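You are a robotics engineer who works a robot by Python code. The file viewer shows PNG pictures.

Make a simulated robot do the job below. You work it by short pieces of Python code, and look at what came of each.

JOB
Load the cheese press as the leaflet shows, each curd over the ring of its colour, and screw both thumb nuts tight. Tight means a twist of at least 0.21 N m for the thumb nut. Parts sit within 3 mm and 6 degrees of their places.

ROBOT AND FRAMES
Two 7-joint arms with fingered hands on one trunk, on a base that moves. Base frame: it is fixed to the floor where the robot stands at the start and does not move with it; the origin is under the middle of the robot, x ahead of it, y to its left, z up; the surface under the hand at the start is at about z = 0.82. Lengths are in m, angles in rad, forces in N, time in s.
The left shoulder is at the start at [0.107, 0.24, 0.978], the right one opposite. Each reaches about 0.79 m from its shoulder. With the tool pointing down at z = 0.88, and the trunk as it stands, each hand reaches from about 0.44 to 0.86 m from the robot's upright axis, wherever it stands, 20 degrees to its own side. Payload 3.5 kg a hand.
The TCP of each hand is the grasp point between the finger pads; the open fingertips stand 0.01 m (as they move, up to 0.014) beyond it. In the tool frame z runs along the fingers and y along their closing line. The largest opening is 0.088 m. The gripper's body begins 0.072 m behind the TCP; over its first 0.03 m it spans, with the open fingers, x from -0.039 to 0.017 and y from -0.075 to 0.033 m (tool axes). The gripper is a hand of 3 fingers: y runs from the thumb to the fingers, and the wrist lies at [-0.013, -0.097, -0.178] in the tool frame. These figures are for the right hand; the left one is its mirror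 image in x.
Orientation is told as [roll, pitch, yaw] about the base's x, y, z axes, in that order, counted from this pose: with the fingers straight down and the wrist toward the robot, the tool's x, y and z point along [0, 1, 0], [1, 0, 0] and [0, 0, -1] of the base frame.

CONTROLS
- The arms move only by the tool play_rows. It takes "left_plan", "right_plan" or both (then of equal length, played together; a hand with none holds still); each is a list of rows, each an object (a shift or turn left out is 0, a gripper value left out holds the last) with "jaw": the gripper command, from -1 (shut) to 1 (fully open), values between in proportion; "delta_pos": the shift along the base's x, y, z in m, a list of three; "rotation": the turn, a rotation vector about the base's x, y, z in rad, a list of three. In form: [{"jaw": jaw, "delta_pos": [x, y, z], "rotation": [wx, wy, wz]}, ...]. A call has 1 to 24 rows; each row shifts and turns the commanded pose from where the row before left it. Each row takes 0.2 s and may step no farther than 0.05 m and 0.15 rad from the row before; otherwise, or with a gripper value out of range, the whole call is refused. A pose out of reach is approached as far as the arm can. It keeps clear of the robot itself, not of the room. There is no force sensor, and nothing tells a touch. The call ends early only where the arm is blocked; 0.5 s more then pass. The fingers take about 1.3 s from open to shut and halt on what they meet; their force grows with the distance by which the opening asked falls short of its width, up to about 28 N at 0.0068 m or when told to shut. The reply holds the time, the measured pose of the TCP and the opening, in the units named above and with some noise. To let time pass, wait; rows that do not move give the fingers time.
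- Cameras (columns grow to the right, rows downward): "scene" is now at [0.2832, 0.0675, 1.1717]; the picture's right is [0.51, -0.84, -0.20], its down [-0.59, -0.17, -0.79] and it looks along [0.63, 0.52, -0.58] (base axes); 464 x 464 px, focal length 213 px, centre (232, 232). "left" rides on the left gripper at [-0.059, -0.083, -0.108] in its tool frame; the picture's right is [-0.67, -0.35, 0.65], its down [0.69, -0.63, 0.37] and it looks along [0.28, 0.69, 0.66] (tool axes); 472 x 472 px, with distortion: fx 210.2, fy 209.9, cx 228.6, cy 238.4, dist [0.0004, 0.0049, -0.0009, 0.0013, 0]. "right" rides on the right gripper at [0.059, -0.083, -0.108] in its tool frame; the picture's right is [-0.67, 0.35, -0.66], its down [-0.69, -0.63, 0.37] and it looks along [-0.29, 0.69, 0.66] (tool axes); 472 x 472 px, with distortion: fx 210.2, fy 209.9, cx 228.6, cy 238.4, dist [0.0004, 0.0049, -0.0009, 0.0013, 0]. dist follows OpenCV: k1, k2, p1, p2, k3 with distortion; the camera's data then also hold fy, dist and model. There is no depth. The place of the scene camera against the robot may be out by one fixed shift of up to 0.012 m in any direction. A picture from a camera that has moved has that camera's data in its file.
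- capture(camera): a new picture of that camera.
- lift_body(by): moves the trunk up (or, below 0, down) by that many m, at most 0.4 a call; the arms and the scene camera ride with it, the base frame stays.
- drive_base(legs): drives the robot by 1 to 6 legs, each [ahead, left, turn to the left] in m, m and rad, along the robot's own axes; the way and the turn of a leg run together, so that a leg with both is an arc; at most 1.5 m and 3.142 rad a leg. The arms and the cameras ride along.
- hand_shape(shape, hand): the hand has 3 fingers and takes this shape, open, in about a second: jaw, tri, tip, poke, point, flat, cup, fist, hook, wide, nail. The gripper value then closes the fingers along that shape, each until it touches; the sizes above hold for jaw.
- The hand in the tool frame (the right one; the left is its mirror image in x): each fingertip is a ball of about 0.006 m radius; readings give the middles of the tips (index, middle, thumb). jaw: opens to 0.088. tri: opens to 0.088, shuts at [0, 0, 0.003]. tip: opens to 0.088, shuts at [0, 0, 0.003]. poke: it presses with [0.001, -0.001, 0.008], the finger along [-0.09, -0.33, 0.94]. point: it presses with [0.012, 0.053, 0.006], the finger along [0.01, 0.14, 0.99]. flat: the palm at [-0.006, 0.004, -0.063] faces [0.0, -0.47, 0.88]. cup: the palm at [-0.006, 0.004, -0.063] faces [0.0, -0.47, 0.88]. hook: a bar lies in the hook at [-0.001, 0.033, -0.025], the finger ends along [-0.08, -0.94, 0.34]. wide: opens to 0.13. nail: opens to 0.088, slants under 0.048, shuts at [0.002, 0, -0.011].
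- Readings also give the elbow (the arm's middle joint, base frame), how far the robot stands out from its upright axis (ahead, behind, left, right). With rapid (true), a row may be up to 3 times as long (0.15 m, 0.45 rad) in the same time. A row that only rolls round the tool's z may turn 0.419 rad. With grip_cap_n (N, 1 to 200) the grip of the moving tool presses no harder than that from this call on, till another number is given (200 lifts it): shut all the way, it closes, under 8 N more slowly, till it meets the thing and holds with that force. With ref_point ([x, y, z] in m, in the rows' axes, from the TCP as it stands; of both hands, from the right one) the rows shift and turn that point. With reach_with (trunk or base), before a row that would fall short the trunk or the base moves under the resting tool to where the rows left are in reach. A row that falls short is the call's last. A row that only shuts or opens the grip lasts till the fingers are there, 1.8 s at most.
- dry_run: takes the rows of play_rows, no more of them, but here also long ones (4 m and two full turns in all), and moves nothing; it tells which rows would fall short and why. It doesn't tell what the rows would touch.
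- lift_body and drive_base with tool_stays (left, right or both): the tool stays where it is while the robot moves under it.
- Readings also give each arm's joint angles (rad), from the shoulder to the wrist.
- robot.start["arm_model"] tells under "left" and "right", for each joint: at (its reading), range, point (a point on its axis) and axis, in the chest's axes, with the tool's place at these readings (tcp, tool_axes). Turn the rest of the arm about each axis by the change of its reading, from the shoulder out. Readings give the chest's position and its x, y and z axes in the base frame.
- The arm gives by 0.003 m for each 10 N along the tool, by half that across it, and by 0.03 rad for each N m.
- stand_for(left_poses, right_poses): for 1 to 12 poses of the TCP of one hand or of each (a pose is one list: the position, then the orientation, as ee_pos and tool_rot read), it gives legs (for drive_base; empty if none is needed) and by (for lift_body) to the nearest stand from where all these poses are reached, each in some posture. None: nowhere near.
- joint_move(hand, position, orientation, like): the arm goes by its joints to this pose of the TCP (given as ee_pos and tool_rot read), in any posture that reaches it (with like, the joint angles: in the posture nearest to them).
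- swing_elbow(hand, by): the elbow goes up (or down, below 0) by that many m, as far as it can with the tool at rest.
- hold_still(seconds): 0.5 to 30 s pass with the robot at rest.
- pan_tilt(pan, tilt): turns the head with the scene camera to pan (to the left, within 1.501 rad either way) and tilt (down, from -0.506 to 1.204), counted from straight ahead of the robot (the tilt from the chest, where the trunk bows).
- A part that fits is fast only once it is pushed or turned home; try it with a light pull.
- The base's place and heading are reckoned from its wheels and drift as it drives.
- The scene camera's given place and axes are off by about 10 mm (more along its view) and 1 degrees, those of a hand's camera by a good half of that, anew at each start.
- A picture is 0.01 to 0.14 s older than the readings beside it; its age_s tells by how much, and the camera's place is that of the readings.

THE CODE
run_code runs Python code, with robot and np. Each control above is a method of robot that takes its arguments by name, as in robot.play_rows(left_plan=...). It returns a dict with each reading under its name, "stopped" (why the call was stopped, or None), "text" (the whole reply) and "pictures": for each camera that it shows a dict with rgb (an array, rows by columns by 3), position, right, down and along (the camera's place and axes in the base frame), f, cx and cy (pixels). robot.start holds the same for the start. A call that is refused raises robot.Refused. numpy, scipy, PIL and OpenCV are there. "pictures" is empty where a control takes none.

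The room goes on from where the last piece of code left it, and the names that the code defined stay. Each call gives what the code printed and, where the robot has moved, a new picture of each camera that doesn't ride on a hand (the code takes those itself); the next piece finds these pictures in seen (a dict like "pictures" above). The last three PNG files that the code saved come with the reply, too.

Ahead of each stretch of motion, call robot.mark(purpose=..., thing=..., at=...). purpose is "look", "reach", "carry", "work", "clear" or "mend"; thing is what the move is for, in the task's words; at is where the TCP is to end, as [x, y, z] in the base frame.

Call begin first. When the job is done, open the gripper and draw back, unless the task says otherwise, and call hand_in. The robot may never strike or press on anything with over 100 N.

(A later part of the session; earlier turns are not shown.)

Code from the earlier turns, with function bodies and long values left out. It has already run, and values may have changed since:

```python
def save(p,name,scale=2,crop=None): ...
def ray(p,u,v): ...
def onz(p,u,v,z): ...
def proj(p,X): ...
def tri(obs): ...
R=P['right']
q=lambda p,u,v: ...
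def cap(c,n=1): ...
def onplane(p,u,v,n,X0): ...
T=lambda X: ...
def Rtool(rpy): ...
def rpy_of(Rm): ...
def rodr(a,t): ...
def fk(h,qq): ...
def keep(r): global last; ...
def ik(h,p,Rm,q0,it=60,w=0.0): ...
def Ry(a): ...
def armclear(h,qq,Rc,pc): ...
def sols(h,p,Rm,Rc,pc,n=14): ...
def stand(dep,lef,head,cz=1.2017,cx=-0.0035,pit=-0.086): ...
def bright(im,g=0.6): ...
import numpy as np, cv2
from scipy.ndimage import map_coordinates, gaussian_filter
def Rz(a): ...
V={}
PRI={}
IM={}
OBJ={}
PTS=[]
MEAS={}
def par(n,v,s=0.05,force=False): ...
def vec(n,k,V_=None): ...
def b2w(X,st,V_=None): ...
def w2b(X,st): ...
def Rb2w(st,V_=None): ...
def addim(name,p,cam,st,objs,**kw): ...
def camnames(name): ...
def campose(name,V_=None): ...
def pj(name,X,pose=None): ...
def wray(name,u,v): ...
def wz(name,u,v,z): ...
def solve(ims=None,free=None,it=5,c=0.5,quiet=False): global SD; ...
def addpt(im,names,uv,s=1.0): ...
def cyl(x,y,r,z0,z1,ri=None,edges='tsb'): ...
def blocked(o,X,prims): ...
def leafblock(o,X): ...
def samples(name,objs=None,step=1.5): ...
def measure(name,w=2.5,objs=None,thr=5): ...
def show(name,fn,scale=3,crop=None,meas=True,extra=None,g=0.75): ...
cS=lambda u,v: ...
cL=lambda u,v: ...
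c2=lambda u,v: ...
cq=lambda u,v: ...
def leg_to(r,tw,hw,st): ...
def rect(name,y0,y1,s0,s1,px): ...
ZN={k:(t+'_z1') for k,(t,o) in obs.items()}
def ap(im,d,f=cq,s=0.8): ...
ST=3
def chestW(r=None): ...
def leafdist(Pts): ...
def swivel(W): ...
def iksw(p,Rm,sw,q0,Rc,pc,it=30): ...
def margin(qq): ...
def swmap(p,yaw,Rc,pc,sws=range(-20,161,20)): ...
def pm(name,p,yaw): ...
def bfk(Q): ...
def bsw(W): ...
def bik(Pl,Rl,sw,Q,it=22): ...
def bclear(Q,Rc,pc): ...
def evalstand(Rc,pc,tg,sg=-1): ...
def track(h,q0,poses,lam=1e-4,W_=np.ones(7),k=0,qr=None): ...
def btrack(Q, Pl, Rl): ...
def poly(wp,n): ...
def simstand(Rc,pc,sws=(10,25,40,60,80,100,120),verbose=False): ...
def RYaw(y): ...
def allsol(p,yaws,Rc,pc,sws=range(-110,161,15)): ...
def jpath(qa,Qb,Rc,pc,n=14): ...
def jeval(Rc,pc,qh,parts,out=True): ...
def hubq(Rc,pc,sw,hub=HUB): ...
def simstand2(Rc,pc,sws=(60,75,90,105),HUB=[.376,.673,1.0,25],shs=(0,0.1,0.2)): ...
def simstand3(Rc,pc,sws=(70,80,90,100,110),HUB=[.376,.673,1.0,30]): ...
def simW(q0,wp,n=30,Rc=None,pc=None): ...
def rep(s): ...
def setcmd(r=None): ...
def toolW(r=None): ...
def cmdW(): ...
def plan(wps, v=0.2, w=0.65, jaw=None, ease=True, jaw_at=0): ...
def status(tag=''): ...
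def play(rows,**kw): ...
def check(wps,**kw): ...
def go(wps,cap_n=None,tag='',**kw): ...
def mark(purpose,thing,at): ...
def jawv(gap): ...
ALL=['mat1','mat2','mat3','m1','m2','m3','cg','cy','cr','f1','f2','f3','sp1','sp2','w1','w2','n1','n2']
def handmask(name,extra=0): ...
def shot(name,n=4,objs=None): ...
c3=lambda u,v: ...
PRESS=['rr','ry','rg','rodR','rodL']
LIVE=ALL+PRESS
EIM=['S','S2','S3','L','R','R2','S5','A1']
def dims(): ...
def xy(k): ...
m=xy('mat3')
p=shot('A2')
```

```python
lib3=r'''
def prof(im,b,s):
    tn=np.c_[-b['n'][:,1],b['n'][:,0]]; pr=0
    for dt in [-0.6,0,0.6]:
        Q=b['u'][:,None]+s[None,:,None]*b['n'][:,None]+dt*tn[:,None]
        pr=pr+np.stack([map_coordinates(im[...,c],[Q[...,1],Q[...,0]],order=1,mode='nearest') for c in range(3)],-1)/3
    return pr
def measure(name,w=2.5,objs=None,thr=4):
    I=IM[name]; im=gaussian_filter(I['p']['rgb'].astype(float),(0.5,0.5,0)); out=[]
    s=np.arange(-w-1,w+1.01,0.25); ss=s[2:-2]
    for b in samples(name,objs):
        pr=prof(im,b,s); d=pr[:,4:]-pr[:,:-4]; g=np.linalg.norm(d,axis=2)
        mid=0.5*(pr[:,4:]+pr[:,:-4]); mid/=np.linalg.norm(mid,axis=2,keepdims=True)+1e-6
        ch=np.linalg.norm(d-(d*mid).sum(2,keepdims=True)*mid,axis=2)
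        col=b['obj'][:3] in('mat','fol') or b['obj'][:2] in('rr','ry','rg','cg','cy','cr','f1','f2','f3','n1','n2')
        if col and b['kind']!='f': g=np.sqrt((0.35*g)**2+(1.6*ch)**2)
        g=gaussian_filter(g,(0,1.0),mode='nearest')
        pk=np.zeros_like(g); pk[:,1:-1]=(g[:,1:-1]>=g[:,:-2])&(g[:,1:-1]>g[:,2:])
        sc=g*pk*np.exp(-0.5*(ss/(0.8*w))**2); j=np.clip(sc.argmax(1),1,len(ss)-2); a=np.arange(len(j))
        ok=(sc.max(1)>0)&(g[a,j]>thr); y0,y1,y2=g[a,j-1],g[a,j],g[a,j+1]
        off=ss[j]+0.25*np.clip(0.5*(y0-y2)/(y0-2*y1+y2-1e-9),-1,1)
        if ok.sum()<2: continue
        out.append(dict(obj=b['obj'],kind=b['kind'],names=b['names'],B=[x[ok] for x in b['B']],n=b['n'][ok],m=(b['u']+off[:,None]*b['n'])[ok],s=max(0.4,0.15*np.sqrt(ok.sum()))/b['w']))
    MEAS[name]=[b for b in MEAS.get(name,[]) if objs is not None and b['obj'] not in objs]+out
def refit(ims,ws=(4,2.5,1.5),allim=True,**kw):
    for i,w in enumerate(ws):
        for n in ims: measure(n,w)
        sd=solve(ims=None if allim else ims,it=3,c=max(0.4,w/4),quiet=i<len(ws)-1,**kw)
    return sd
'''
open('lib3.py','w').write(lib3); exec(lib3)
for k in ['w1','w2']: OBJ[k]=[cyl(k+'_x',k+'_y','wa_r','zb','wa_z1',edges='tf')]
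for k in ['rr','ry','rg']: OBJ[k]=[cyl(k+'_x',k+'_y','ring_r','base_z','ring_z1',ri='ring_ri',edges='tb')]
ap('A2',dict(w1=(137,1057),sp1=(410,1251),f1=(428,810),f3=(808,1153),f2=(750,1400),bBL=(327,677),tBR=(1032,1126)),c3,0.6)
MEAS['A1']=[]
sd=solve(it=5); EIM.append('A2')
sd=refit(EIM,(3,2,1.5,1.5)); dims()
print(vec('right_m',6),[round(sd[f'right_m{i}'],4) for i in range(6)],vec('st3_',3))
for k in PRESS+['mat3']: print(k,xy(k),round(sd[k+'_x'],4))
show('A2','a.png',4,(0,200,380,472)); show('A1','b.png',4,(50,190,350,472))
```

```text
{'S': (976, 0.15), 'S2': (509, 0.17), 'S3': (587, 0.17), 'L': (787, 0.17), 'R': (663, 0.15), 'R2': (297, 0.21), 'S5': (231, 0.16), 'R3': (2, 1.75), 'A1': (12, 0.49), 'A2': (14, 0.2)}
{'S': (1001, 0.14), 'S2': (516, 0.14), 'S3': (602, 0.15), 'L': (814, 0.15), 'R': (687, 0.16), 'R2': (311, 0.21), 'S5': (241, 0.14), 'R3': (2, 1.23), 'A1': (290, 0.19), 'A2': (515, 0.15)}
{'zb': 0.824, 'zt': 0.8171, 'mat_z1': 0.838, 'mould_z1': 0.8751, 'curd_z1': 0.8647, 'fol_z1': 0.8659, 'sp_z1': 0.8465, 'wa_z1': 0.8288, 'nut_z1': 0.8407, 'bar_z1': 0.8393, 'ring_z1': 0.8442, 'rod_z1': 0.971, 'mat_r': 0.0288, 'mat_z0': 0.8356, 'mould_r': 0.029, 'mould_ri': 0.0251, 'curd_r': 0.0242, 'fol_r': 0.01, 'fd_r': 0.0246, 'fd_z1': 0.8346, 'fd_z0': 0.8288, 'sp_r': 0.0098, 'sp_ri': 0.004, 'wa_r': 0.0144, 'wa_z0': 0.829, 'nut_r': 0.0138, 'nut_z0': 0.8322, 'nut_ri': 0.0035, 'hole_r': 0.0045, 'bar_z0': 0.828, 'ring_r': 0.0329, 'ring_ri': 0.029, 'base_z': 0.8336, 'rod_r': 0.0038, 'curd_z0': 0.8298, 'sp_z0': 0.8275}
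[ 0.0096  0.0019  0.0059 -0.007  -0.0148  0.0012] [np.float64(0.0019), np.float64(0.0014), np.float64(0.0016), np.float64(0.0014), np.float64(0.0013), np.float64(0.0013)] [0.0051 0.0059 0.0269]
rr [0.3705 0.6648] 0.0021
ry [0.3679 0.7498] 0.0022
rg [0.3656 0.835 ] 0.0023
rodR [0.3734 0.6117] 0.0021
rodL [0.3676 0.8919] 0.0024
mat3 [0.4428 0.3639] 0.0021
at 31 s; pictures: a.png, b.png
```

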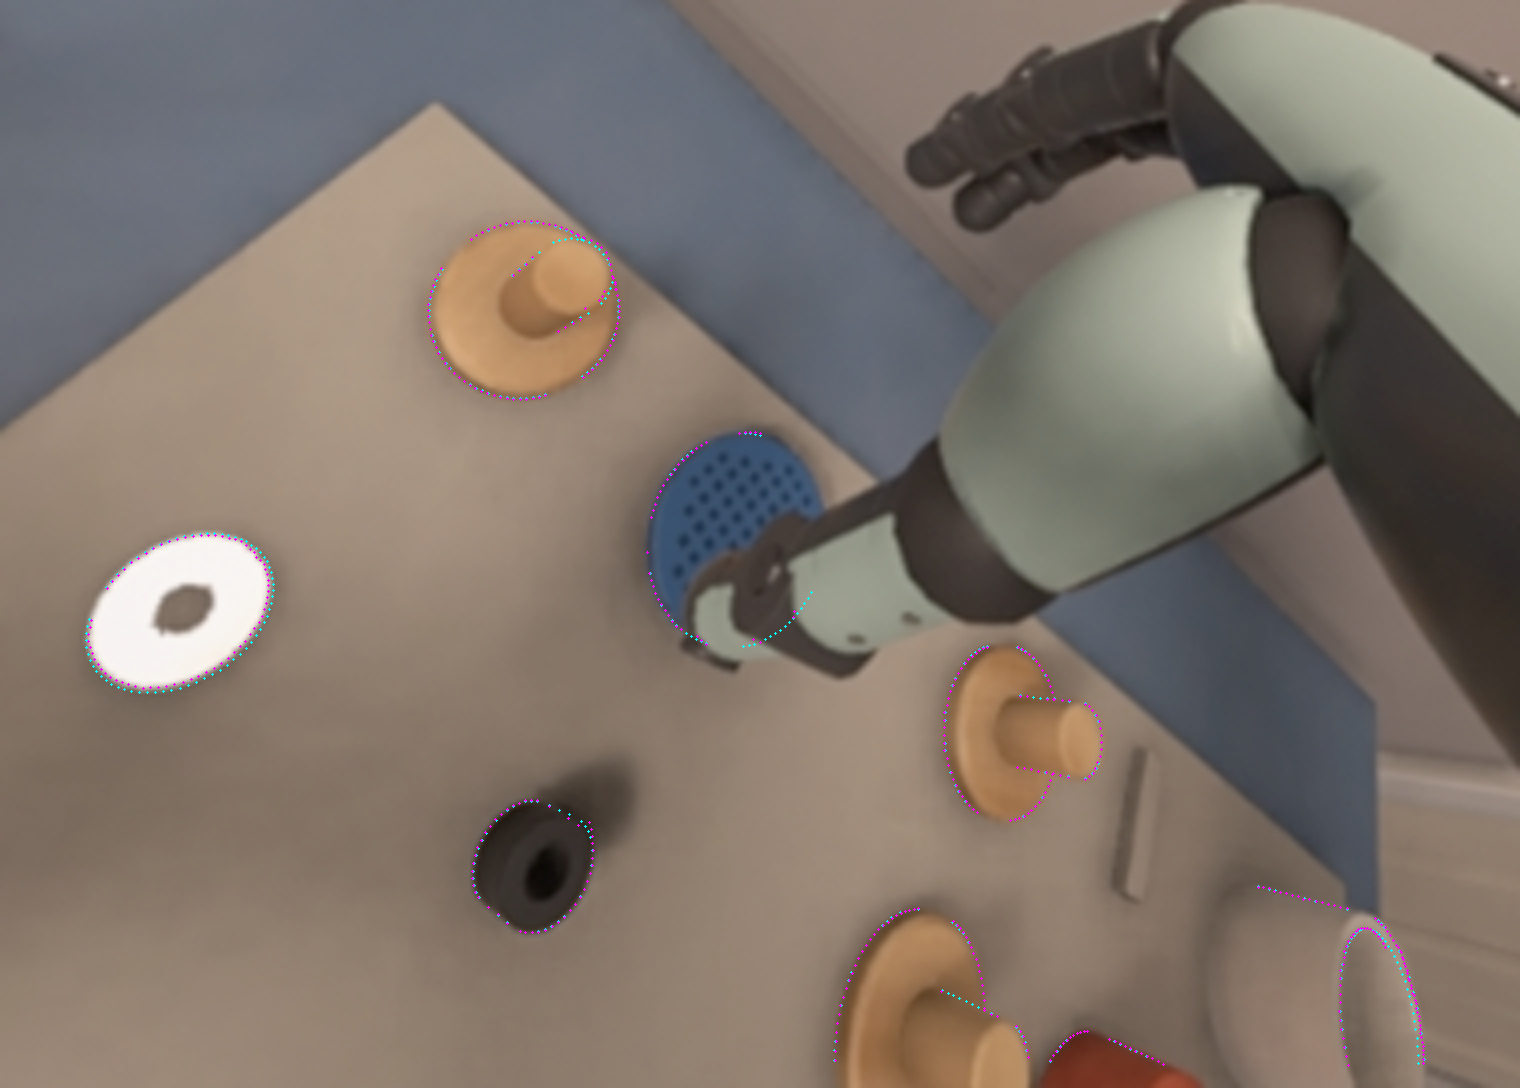

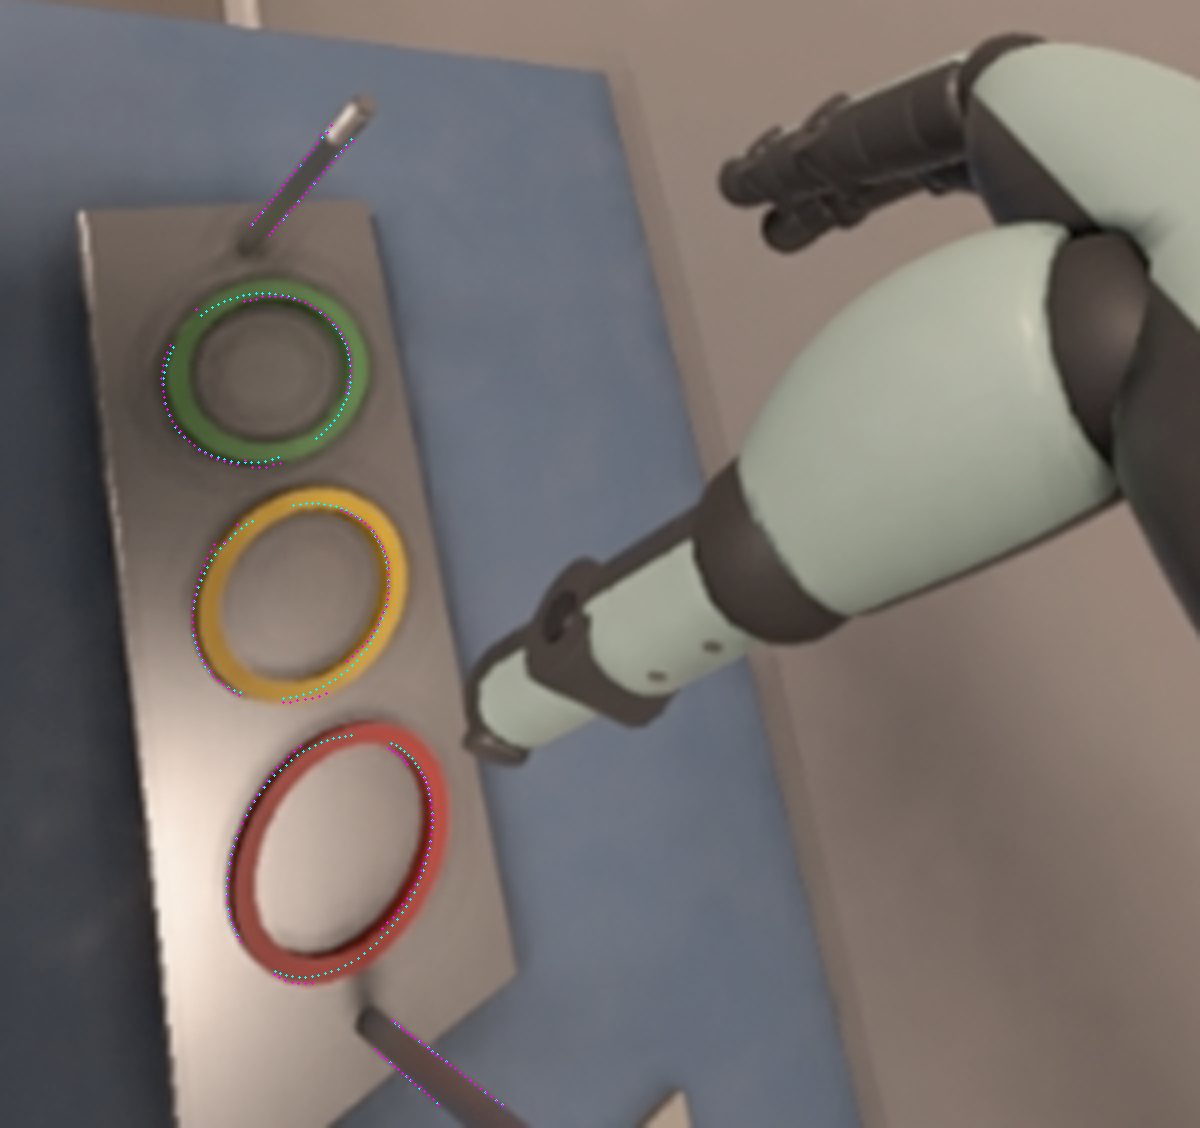

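```python
V['ring_r']=0.036; V['ring_ri']=0.030; V['ring_z1']=0.8425
for k in ['rr','ry','rg']: OBJ[k]=[cyl(k+'_x',k+'_y','ring_r','base_z','ring_z1',ri='ring_ri',edges='tfi')]
for n in EIM: MEAS[n]=[b for b in MEAS[n] if b['obj'] not in('rr','ry','rg')]
for n in ['S','S2','S3']: IM[n]['objs']=list(ALL)+(['rodR'] if n!='S3' else [])
sd=solve(it=3)
sd=refit(EIM,(1.5,1.5,1.2)); dims()
print(vec('right_m',6),vec('st3_',3))
for k in PRESS+['mat3']: print(k,xy(k),round(sd[k+'_x'],4))
def tipsW(name):
    I=IM[name]; r=I['r']; Rt=Rb2w(I['st'])@Rtool(r['right_tool_rot']); pt=b2w(r['right_ee_pos'],I['st']); return np.array(r['right_fingertips'])@Rt.T+pt
def balls(name):
    o=campose(name)[0]; out=[]
    for c in tipsW(name):
        d=(c-o)/np.linalg.norm(c-o); a=np.cross(d,[0,0,1]); a/=np.linalg.norm(a); b=np.cross(d,a)
        out+=[c]+[c+0.006*(np.cos(t)*a+np.sin(t)*b) for t in np.linspace(0,2*np.pi,24)]
    return np.array(out)
print(IM['A2']['r']['right_fingertips'])
show('A2','a.png',9,(150,200,300,390),extra=balls('A2'),g=0.55); show('A1','b.png',6,(70,200,230,472)); show('A1','c.png',9,(150,200,300,390),extra=balls('A1'),g=0.55)
```

```text
{'S': (898, 0.14), 'S2': (438, 0.14), 'S3': (573, 0.15), 'L': (814, 0.15), 'R': (687, 0.16), 'R2': (311, 0.2), 'S5': (241, 0.14), 'R3': (2, 1.2), 'A1': (95, 0.05), 'A2': (515, 0.16)}
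{'S': (879, 0.13), 'S2': (435, 0.14), 'S3': (573, 0.15), 'L': (811, 0.14), 'R': (685, 0.15), 'R2': (311, 0.21), 'S5': (241, 0.14), 'R3': (2, 1.27), 'A1': (581, 0.26), 'A2': (495, 0.14)}
{'zb': 0.8239, 'zt': 0.817, 'mat_z1': 0.8378, 'mould_z1': 0.8749, 'curd_z1': 0.8645, 'fol_z1': 0.8658, 'sp_z1': 0.8463, 'wa_z1': 0.8288, 'nut_z1': 0.8406, 'bar_z1': 0.8392, 'ring_z1': 0.8451, 'rod_z1': 0.9711, 'mat_r': 0.0288, 'mat_z0': 0.8355, 'mould_r': 0.029, 'mould_ri': 0.0251, 'curd_r': 0.0242, 'fol_r': 0.01, 'fd_r': 0.0246, 'fd_z1': 0.8344, 'fd_z0': 0.8286, 'sp_r': 0.0098, 'sp_ri': 0.004, 'wa_r': 0.0145, 'wa_z0': 0.829, 'nut_r': 0.0138, 'nut_z0': 0.832, 'nut_ri': 0.0035, 'hole_r': 0.0045, 'bar_z0': 0.828, 'ring_r': 0.0366, 'ring_ri': 0.0293, 'base_z': 0.8368, 'rod_r': 0.0038, 'curd_z0': 0.8297, 'sp_z0': 0.8273}
[ 0.0093  0.0016  0.0059 -0.007  -0.0149  0.0013] [0.0053 0.006  0.0267]
rr [0.3722 0.6652] 0.0022
ry [0.3708 0.7503] 0.0023
rg [0.369  0.8368] 0.0023
rodR [0.3735 0.6119] 0.0022
rodL [0.3674 0.8919] 0.0025
mat3 [0.4431 0.3642] 0.0021
[[0.0047, 0.0436, 0.0028], [-0.0089, 0.044, 0.0029], [0.0002, -0.044, 0.0018]]
at 31 s; pictures: a.png, b.png, c.png
```

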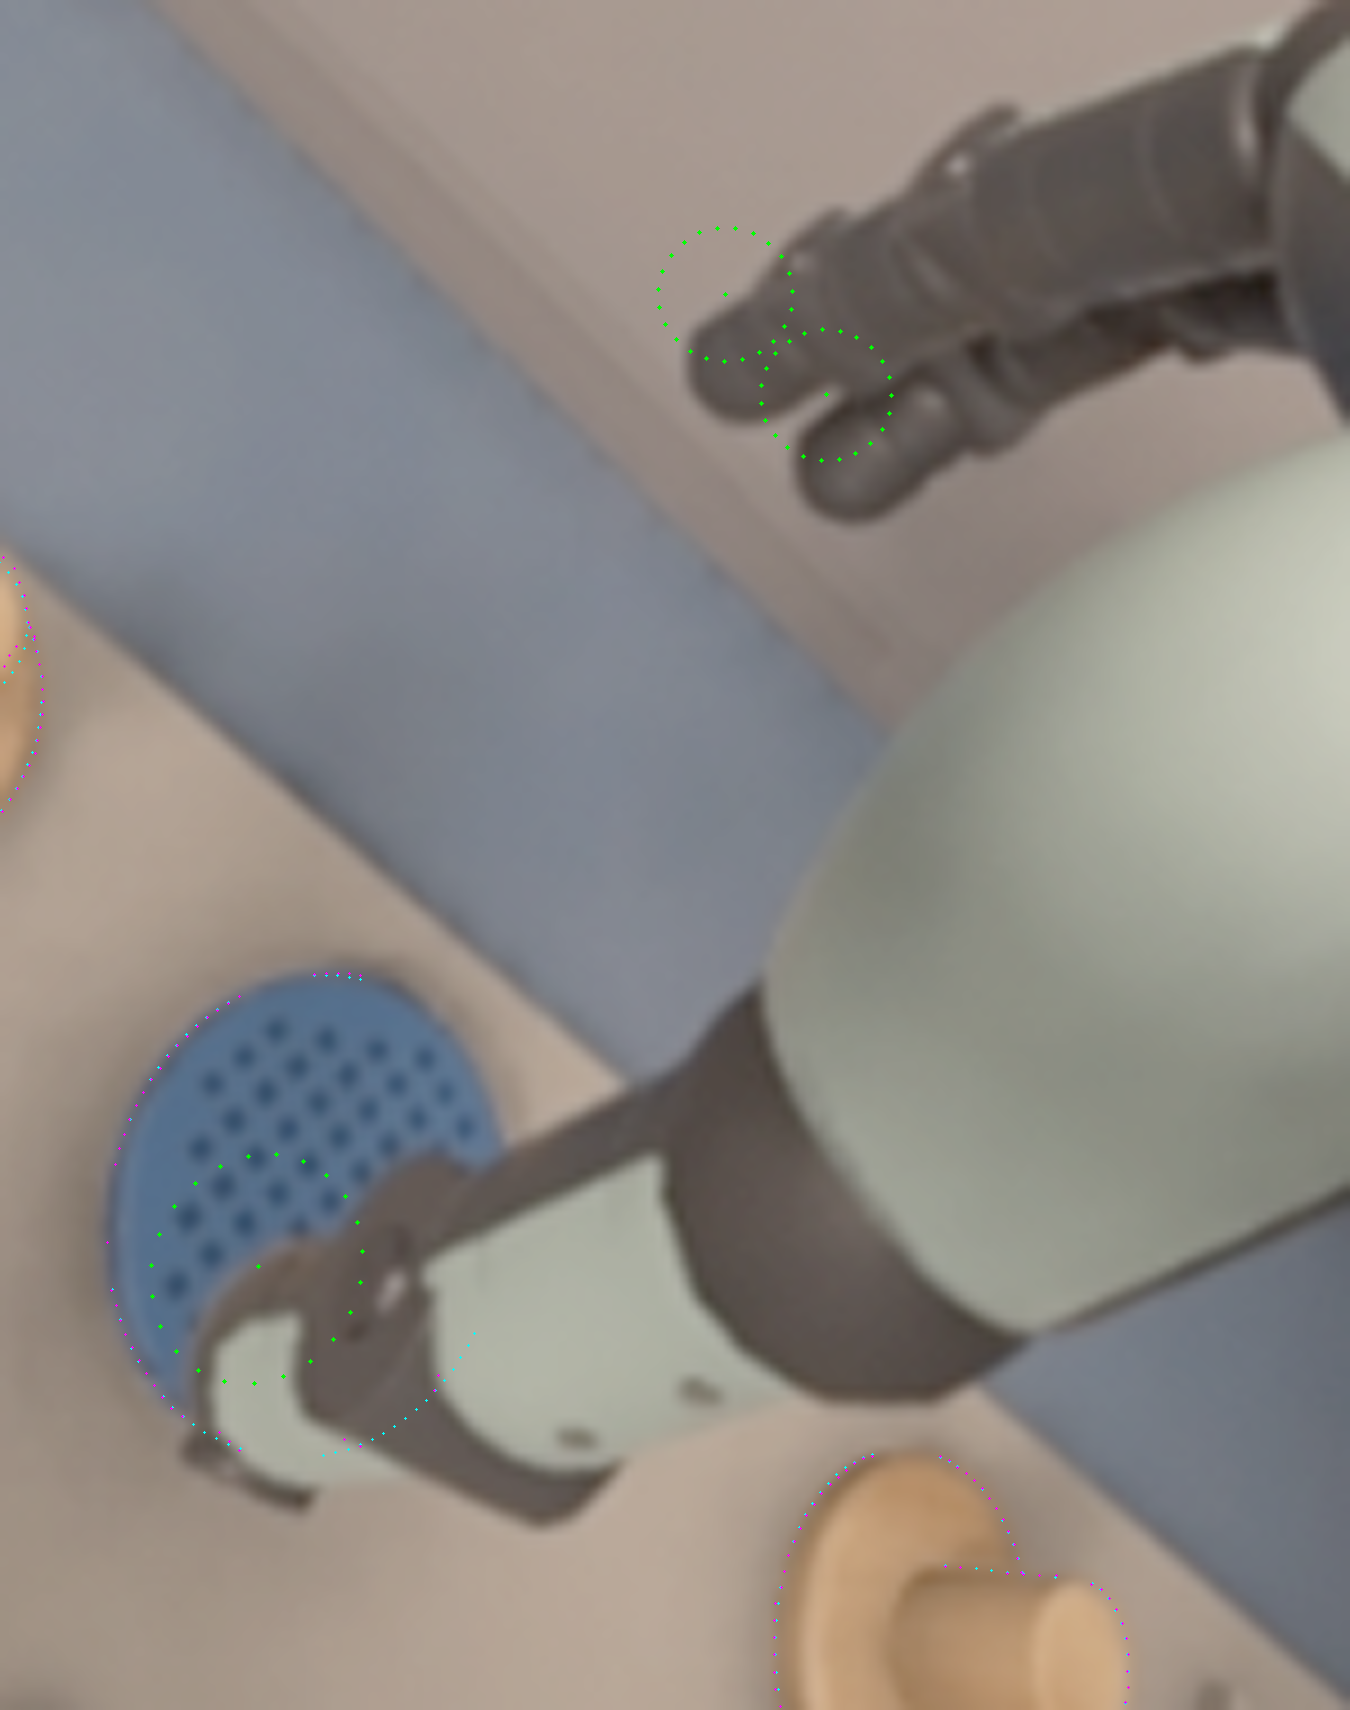

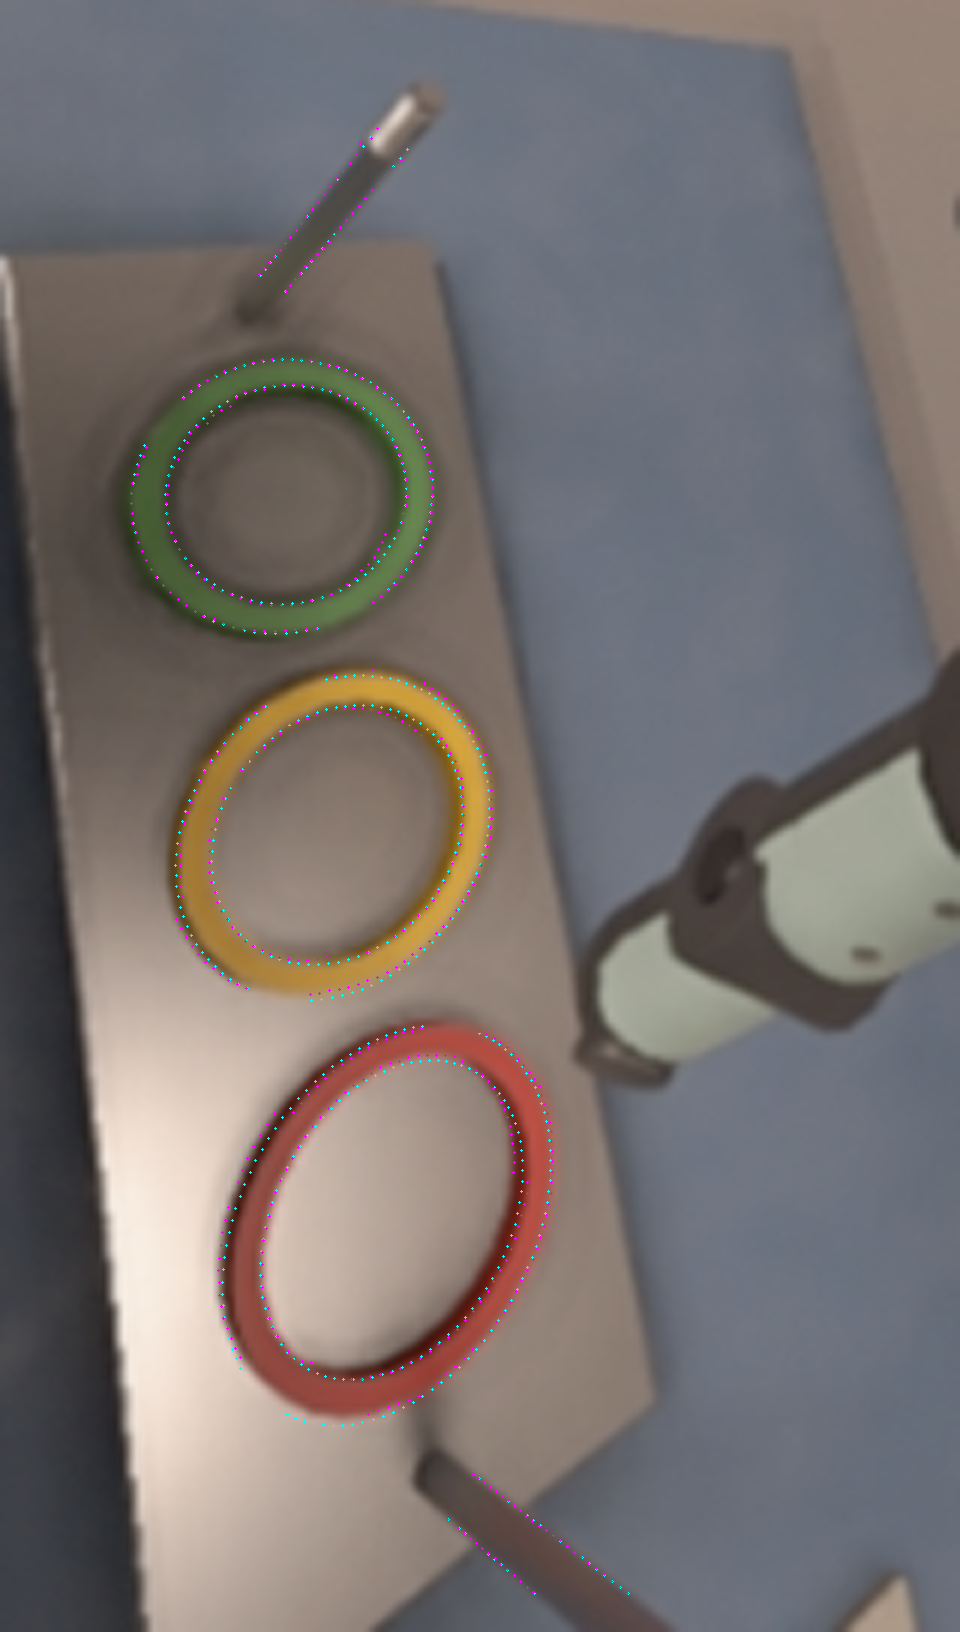

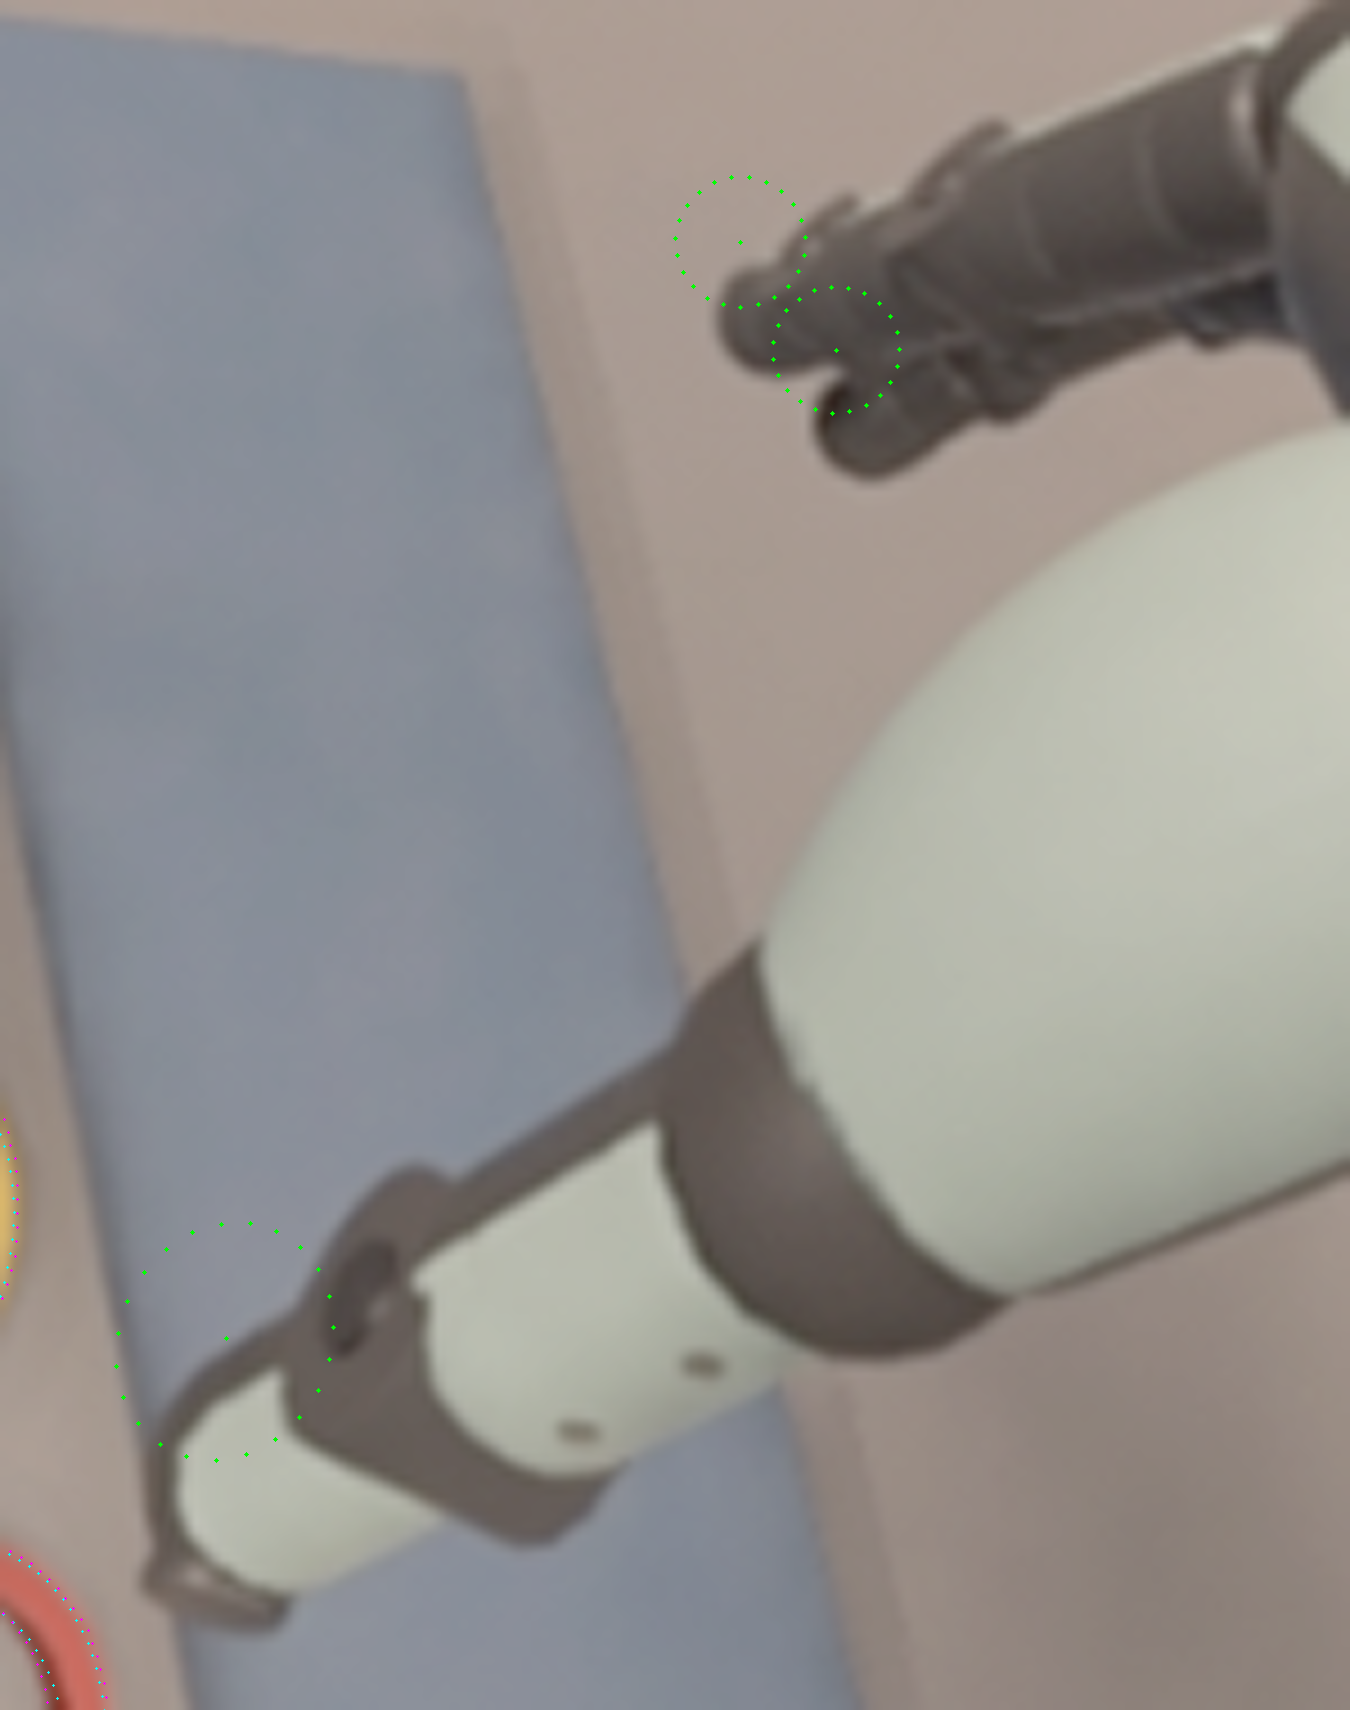

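```python
offs=[];Rs=[]
for p_,r_ in [(IM['A1']['p'],IM['A1']['r']),(IM['A2']['p'],IM['A2']['r']),(R,robot.start)]:
    Rt=Rtool(r_['right_tool_rot']); offs.append(Rt.T@(p_['position']-np.array(r_['right_ee_pos']))); Rs.append(Rt.T@np.array([p_['right'],p_['down'],p_['along']]).T)
print(np.array(offs)); print(np.array(Rs))
CO=np.array([0.059,-0.083,-0.108]); U,_,Vt=np.linalg.svd(np.mean(Rs,0)); CR=U@Vt
pT=dict(IM['A2']['p']); pT.update(position=CO,right=CR[:,0],down=CR[:,1],along=CR[:,2]); addim('TOOL',pT,'right',0,[])
for i in range(6): PRI[f'iTOOL_{i}']=(0,1e-5)
def addtool(X,uv,s):
    PTS.append(dict(im='TOOL',names=[],B=[],C=np.tile(b2w(np.array(X),0),(2,1)),n=np.eye(2),m=np.tile(uv,(2,1)).astype(float),s=s,c=5*s))
c9=lambda u,v:((u+.5)/9-.5+150,(v+.5)/9-.5+200)
for n,uvs in dict(A2=[(745,365),(855,463),(300,1360)],A1=[(775,320),(872,422),(262,1470)]).items():
    for X,uv,s in zip(IM[n]['r']['right_fingertips'],uvs,[0.8,0.8,2]): addtool(X,c9(*uv),s)
sd=solve(it=6); print([b['r'].round(1) for b in PTS if b['im']=='TOOL'])
for n in ['A1','A2']: handmask(n)
sd=refit(EIM,(1.5,1.5)); dims()
print(vec('right_m',6),vec('scene_m',6),vec('left_m',6),vec('shift',3),vec('st3_',3))
for n in EIM: print(n,vec(f'i{n}_',6)*1000)
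for k in PRESS+['mat3']: print(k,xy(k),round(sd[k+'_x'],4))
```

```text
[[ 0.0584 -0.0842 -0.1084]
 [ 0.0589 -0.0822 -0.107 ]
 [ 0.0597 -0.0822 -0.1071]]
[[[-0.671  -0.6845 -0.2852]
  [ 0.3465 -0.6294  0.6957]
  [-0.6557  0.3679  0.6594]]

 [[-0.6693 -0.6855 -0.2863]
  [ 0.3487 -0.6303  0.6937]
  [-0.6561  0.3644  0.6609]]

 [[-0.6692 -0.686  -0.2857]
  [ 0.3492 -0.6297  0.6939]
  [-0.6559  0.3647  0.661 ]]]
{'S': (879, 0.13), 'S2': (435, 0.15), 'S3': (573, 0.15), 'L': (811, 0.15), 'R': (685, 0.16), 'R2': (311, 0.2), 'S5': (241, 0.14), 'R3': (2, 2.68), 'A1': (581, 0.21), 'A2': (495, 0.15), 'TOOL': (12, 0.44)}
[array([ 0.7, -0.1]), array([-0.5, -0.1]), array([ 0.4, -0.4]), array([-0.2, -0.5]), array([-0.5,  0. ]), array([ 1., -1.])]
{'S': (881, 0.14), 'S2': (438, 0.14), 'S3': (575, 0.15), 'L': (813, 0.15), 'R': (688, 0.16), 'R2': (311, 0.21), 'S5': (241, 0.16), 'R3': (2, 2.68), 'A1': (607, 0.19), 'A2': (507, 0.15), 'TOOL': (12, 0.44)}
{'zb': 0.8238, 'zt': 0.8169, 'mat_z1': 0.8378, 'mould_z1': 0.875, 'curd_z1': 0.8646, 'fol_z1': 0.8658, 'sp_z1': 0.8462, 'wa_z1': 0.8286, 'nut_z1': 0.8406, 'bar_z1': 0.8391, 'ring_z1': 0.8452, 'rod_z1': 0.972, 'mat_r': 0.0289, 'mat_z0': 0.8354, 'mould_r': 0.029, 'mould_ri': 0.0251, 'curd_r': 0.0243, 'fol_r': 0.01, 'fd_r': 0.0247, 'fd_z1': 0.8344, 'fd_z0': 0.8285, 'sp_r': 0.0099, 'sp_ri': 0.004, 'wa_r': 0.0146, 'wa_z0': 0.829, 'nut_r': 0.0139, 'nut_z0': 0.832, 'nut_ri': 0.0035, 'hole_r': 0.0045, 'bar_z0': 0.828, 'ring_r': 0.0367, 'ring_ri': 0.0295, 'base_z': 0.8362, 'rod_r': 0.0038, 'curd_z0': 0.8296, 'sp_z0': 0.8272}
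[ 0.0069 -0.0043  0.0055 -0.0058 -0.0159 -0.0003] [ 0.0197  0.0018  0.0004  0.0083  0.0014 -0.0271] [ 0.0001 -0.0005  0.0047 -0.0055  0.0009 -0.0019] [-0.0073  0.005   0.005 ] [0.0068 0.0071 0.0245]
S [ 0.1043 -0.0483 -0.0155 -0.3544  0.2165 -0.4732]
S2 [-0.0674  0.1243  0.1094 -0.4538 -0.2579  0.6523]
S3 [ 0.005  -0.0892 -0.0523  0.774   0.1961 -0.166 ]
L [ 0.0003 -0.002   0.0171 -0.0431  0.0068 -0.0154]
R [ 0.0764 -0.0079 -0.099  -0.0634 -0.1051  0.4418]
R2 [-0.0409  0.0227  0.0412  0.0254 -0.1882  0.1218]
S5 [-0.0141  0.0156 -0.0414  0.0578 -0.1507 -0.0903]
A1 [ 0.1354  0.027   0.0337 -0.0472  0.2861 -0.2924]
A2 [-0.176   0.0941  0.0019 -0.0433 -0.2705 -0.1218]
rr [0.3742 0.6714] 0.0016
ry [0.3731 0.7572] 0.0016
rg [0.3707 0.8433] 0.0017
rodR [0.3759 0.6168] 0.0014
rodL [0.3689 0.8984] 0.0019
mat3 [0.4482 0.3703] 0.0015
at 31 s; pictures: none, as the robot has not moved
```

```python
m=xy('mat3')
go([[m[0],m[1]+0.01,0.91,-8],[m[0],m[1],0.868,-10]],v=0.15)
p=shot('A3'); EIM.append('A3')
def toolcam(name):
    I=IM[name]; Rt=I['R']@CR.T; pt=np.array(I['p']['position'])-Rt@CO
    return b2w(pt,I['st']), Rb2w(I['st'])@Rt
print(toolcam('A3')[0],toolW()[0],cmdW())
sd=refit(['A3'],(4,2.5,1.5)); dims(); print(vec('right_m',6),vec('iA3_',6)*1000,xy('mat3'))
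show('A3','right.png',4,(60,120,400,440),extra=balls('A3'))
```

```text
t 32.9 tcp [0.4487 0.3692 0.8682] yaw -10.1 err mm [ 0.4 -1.   0.2] mrad [-0.  3.  1.] gap 0.0748 q [-0.78  0.31  1.02  1.62  0.76 -1.13  1.01] sw 118 clr 0.175 
[0.4496 0.3688 0.869 ] [0.4487 0.3692 0.8682] [  0.4482   0.3703   0.868  -10.    ]
{'S': (881, 0.13), 'S2': (438, 0.14), 'S3': (575, 0.16), 'L': (813, 0.14), 'R': (688, 0.17), 'R2': (311, 0.21), 'S5': (241, 0.15), 'R3': (2, 2.85), 'A1': (607, 0.19), 'A2': (507, 0.16), 'TOOL': (12, 0.46), 'A3': (600, 0.14)}
{'zb': 0.8255, 'zt': 0.8186, 'mat_z1': 0.8398, 'mould_z1': 0.8768, 'curd_z1': 0.8663, 'fol_z1': 0.8679, 'sp_z1': 0.8482, 'wa_z1': 0.8306, 'nut_z1': 0.8424, 'bar_z1': 0.841, 'ring_z1': 0.8466, 'rod_z1': 0.9732, 'mat_r': 0.0288, 'mat_z0': 0.8373, 'mould_r': 0.0289, 'mould_ri': 0.0251, 'curd_r': 0.0242, 'fol_r': 0.0098, 'fd_r': 0.0244, 'fd_z1': 0.8367, 'fd_z0': 0.8302, 'sp_r': 0.0099, 'sp_ri': 0.004, 'wa_r': 0.0144, 'wa_z0': 0.829, 'nut_r': 0.0138, 'nut_z0': 0.8338, 'nut_ri': 0.0035, 'hole_r': 0.0045, 'bar_z0': 0.828, 'ring_r': 0.0366, 'ring_ri': 0.0294, 'base_z': 0.8373, 'rod_r': 0.0038, 'curd_z0': 0.8314, 'sp_z0': 0.8293}
[ 0.0068 -0.0044  0.0049 -0.0062 -0.0157 -0.0002] [-0.3767 -0.196   0.3005 -0.2362  0.1916  0.8743] [0.4462 0.3697]
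at 33 s; pictures: scene, right.png
```

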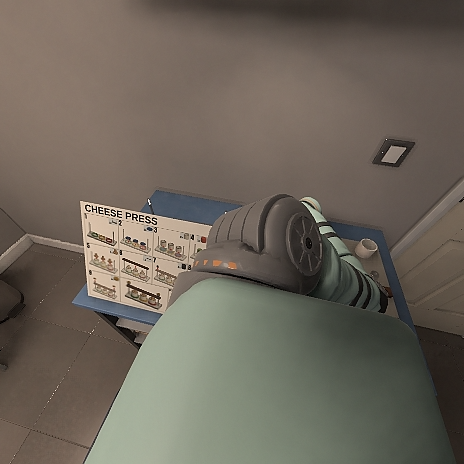

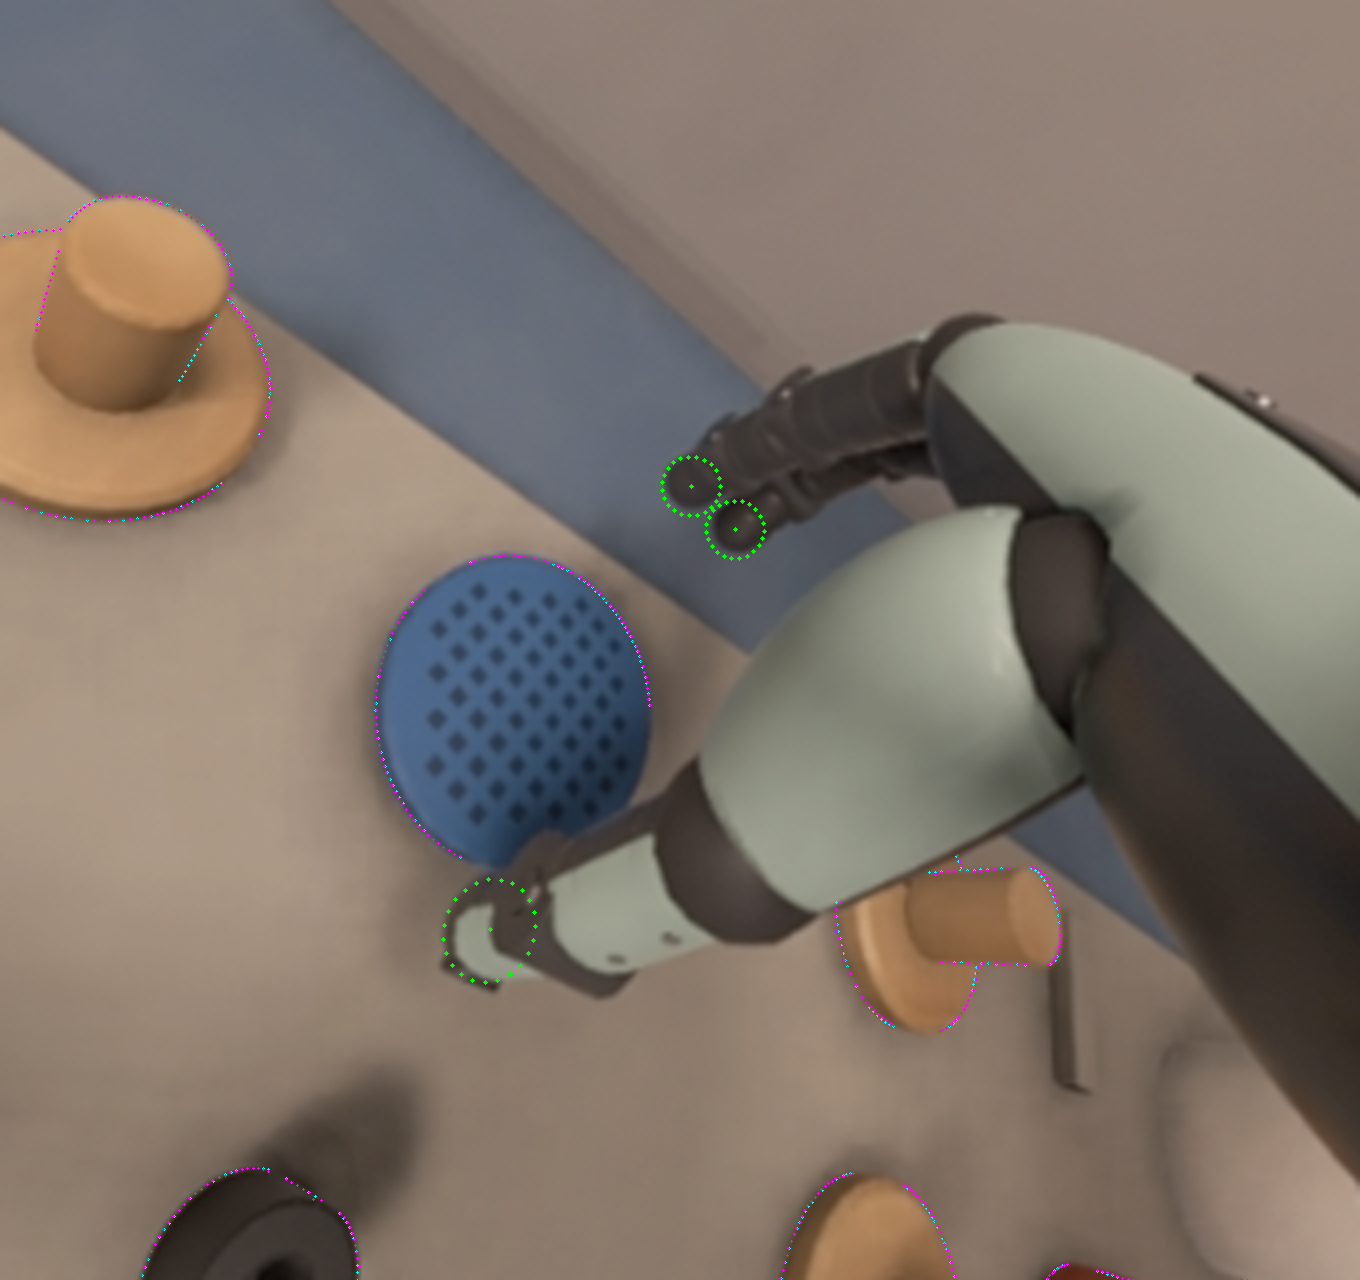

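```python
def toolxy(yaw,x,y): 
    a=np.radians(yaw); return np.array([-np.sin(a)*x+np.cos(a)*y, np.cos(a)*x+np.sin(a)*y])
def grip(j,cap_n=None,extra=0,tag='grip'):
    r=play([dict(jaw=float(j))]+[dict()]*0+[dict(delta_pos=[0,0,0])]*extra,**({'grip_cap_n':cap_n} if cap_n else {})); status(tag); print('   tips',r['right_fingertips']); return r
m=xy('mat3')+toolxy(-10,0.001,0)
go([[m[0],m[1],0.85,-10],[m[0],m[1],0.8392,-10]],v=0.06)
grip(-1,8)
p=shot('A4'); show('A4','right.png',5,(130,170,330,400),extra=balls('A4'),meas=False)
```

```text
t 34.1 tcp [0.4471 0.3712 0.8392] yaw -10.1 err mm [0.7 0.5 0. ] mrad [-0.  3.  2.] gap 0.0748 q [-0.74  0.3   0.99  1.54  0.69 -1.05  0.98] sw 118 clr 0.174 
grip t 35.8 tcp [0.4473 0.3713 0.8392] yaw -10.1 err mm [0.9 0.6 0. ] mrad [-0.  3.  2.] gap 0.0503 q [-0.74  0.3   0.99  1.54  0.69 -1.05  0.98] sw 118 clr 0.174 
   tips [[0.006, 0.0331, 0.0028], [-0.0092, 0.031, 0.003], [0.0007, -0.0303, 0.0019]]
at 36 s; pictures: scene, right.png
```

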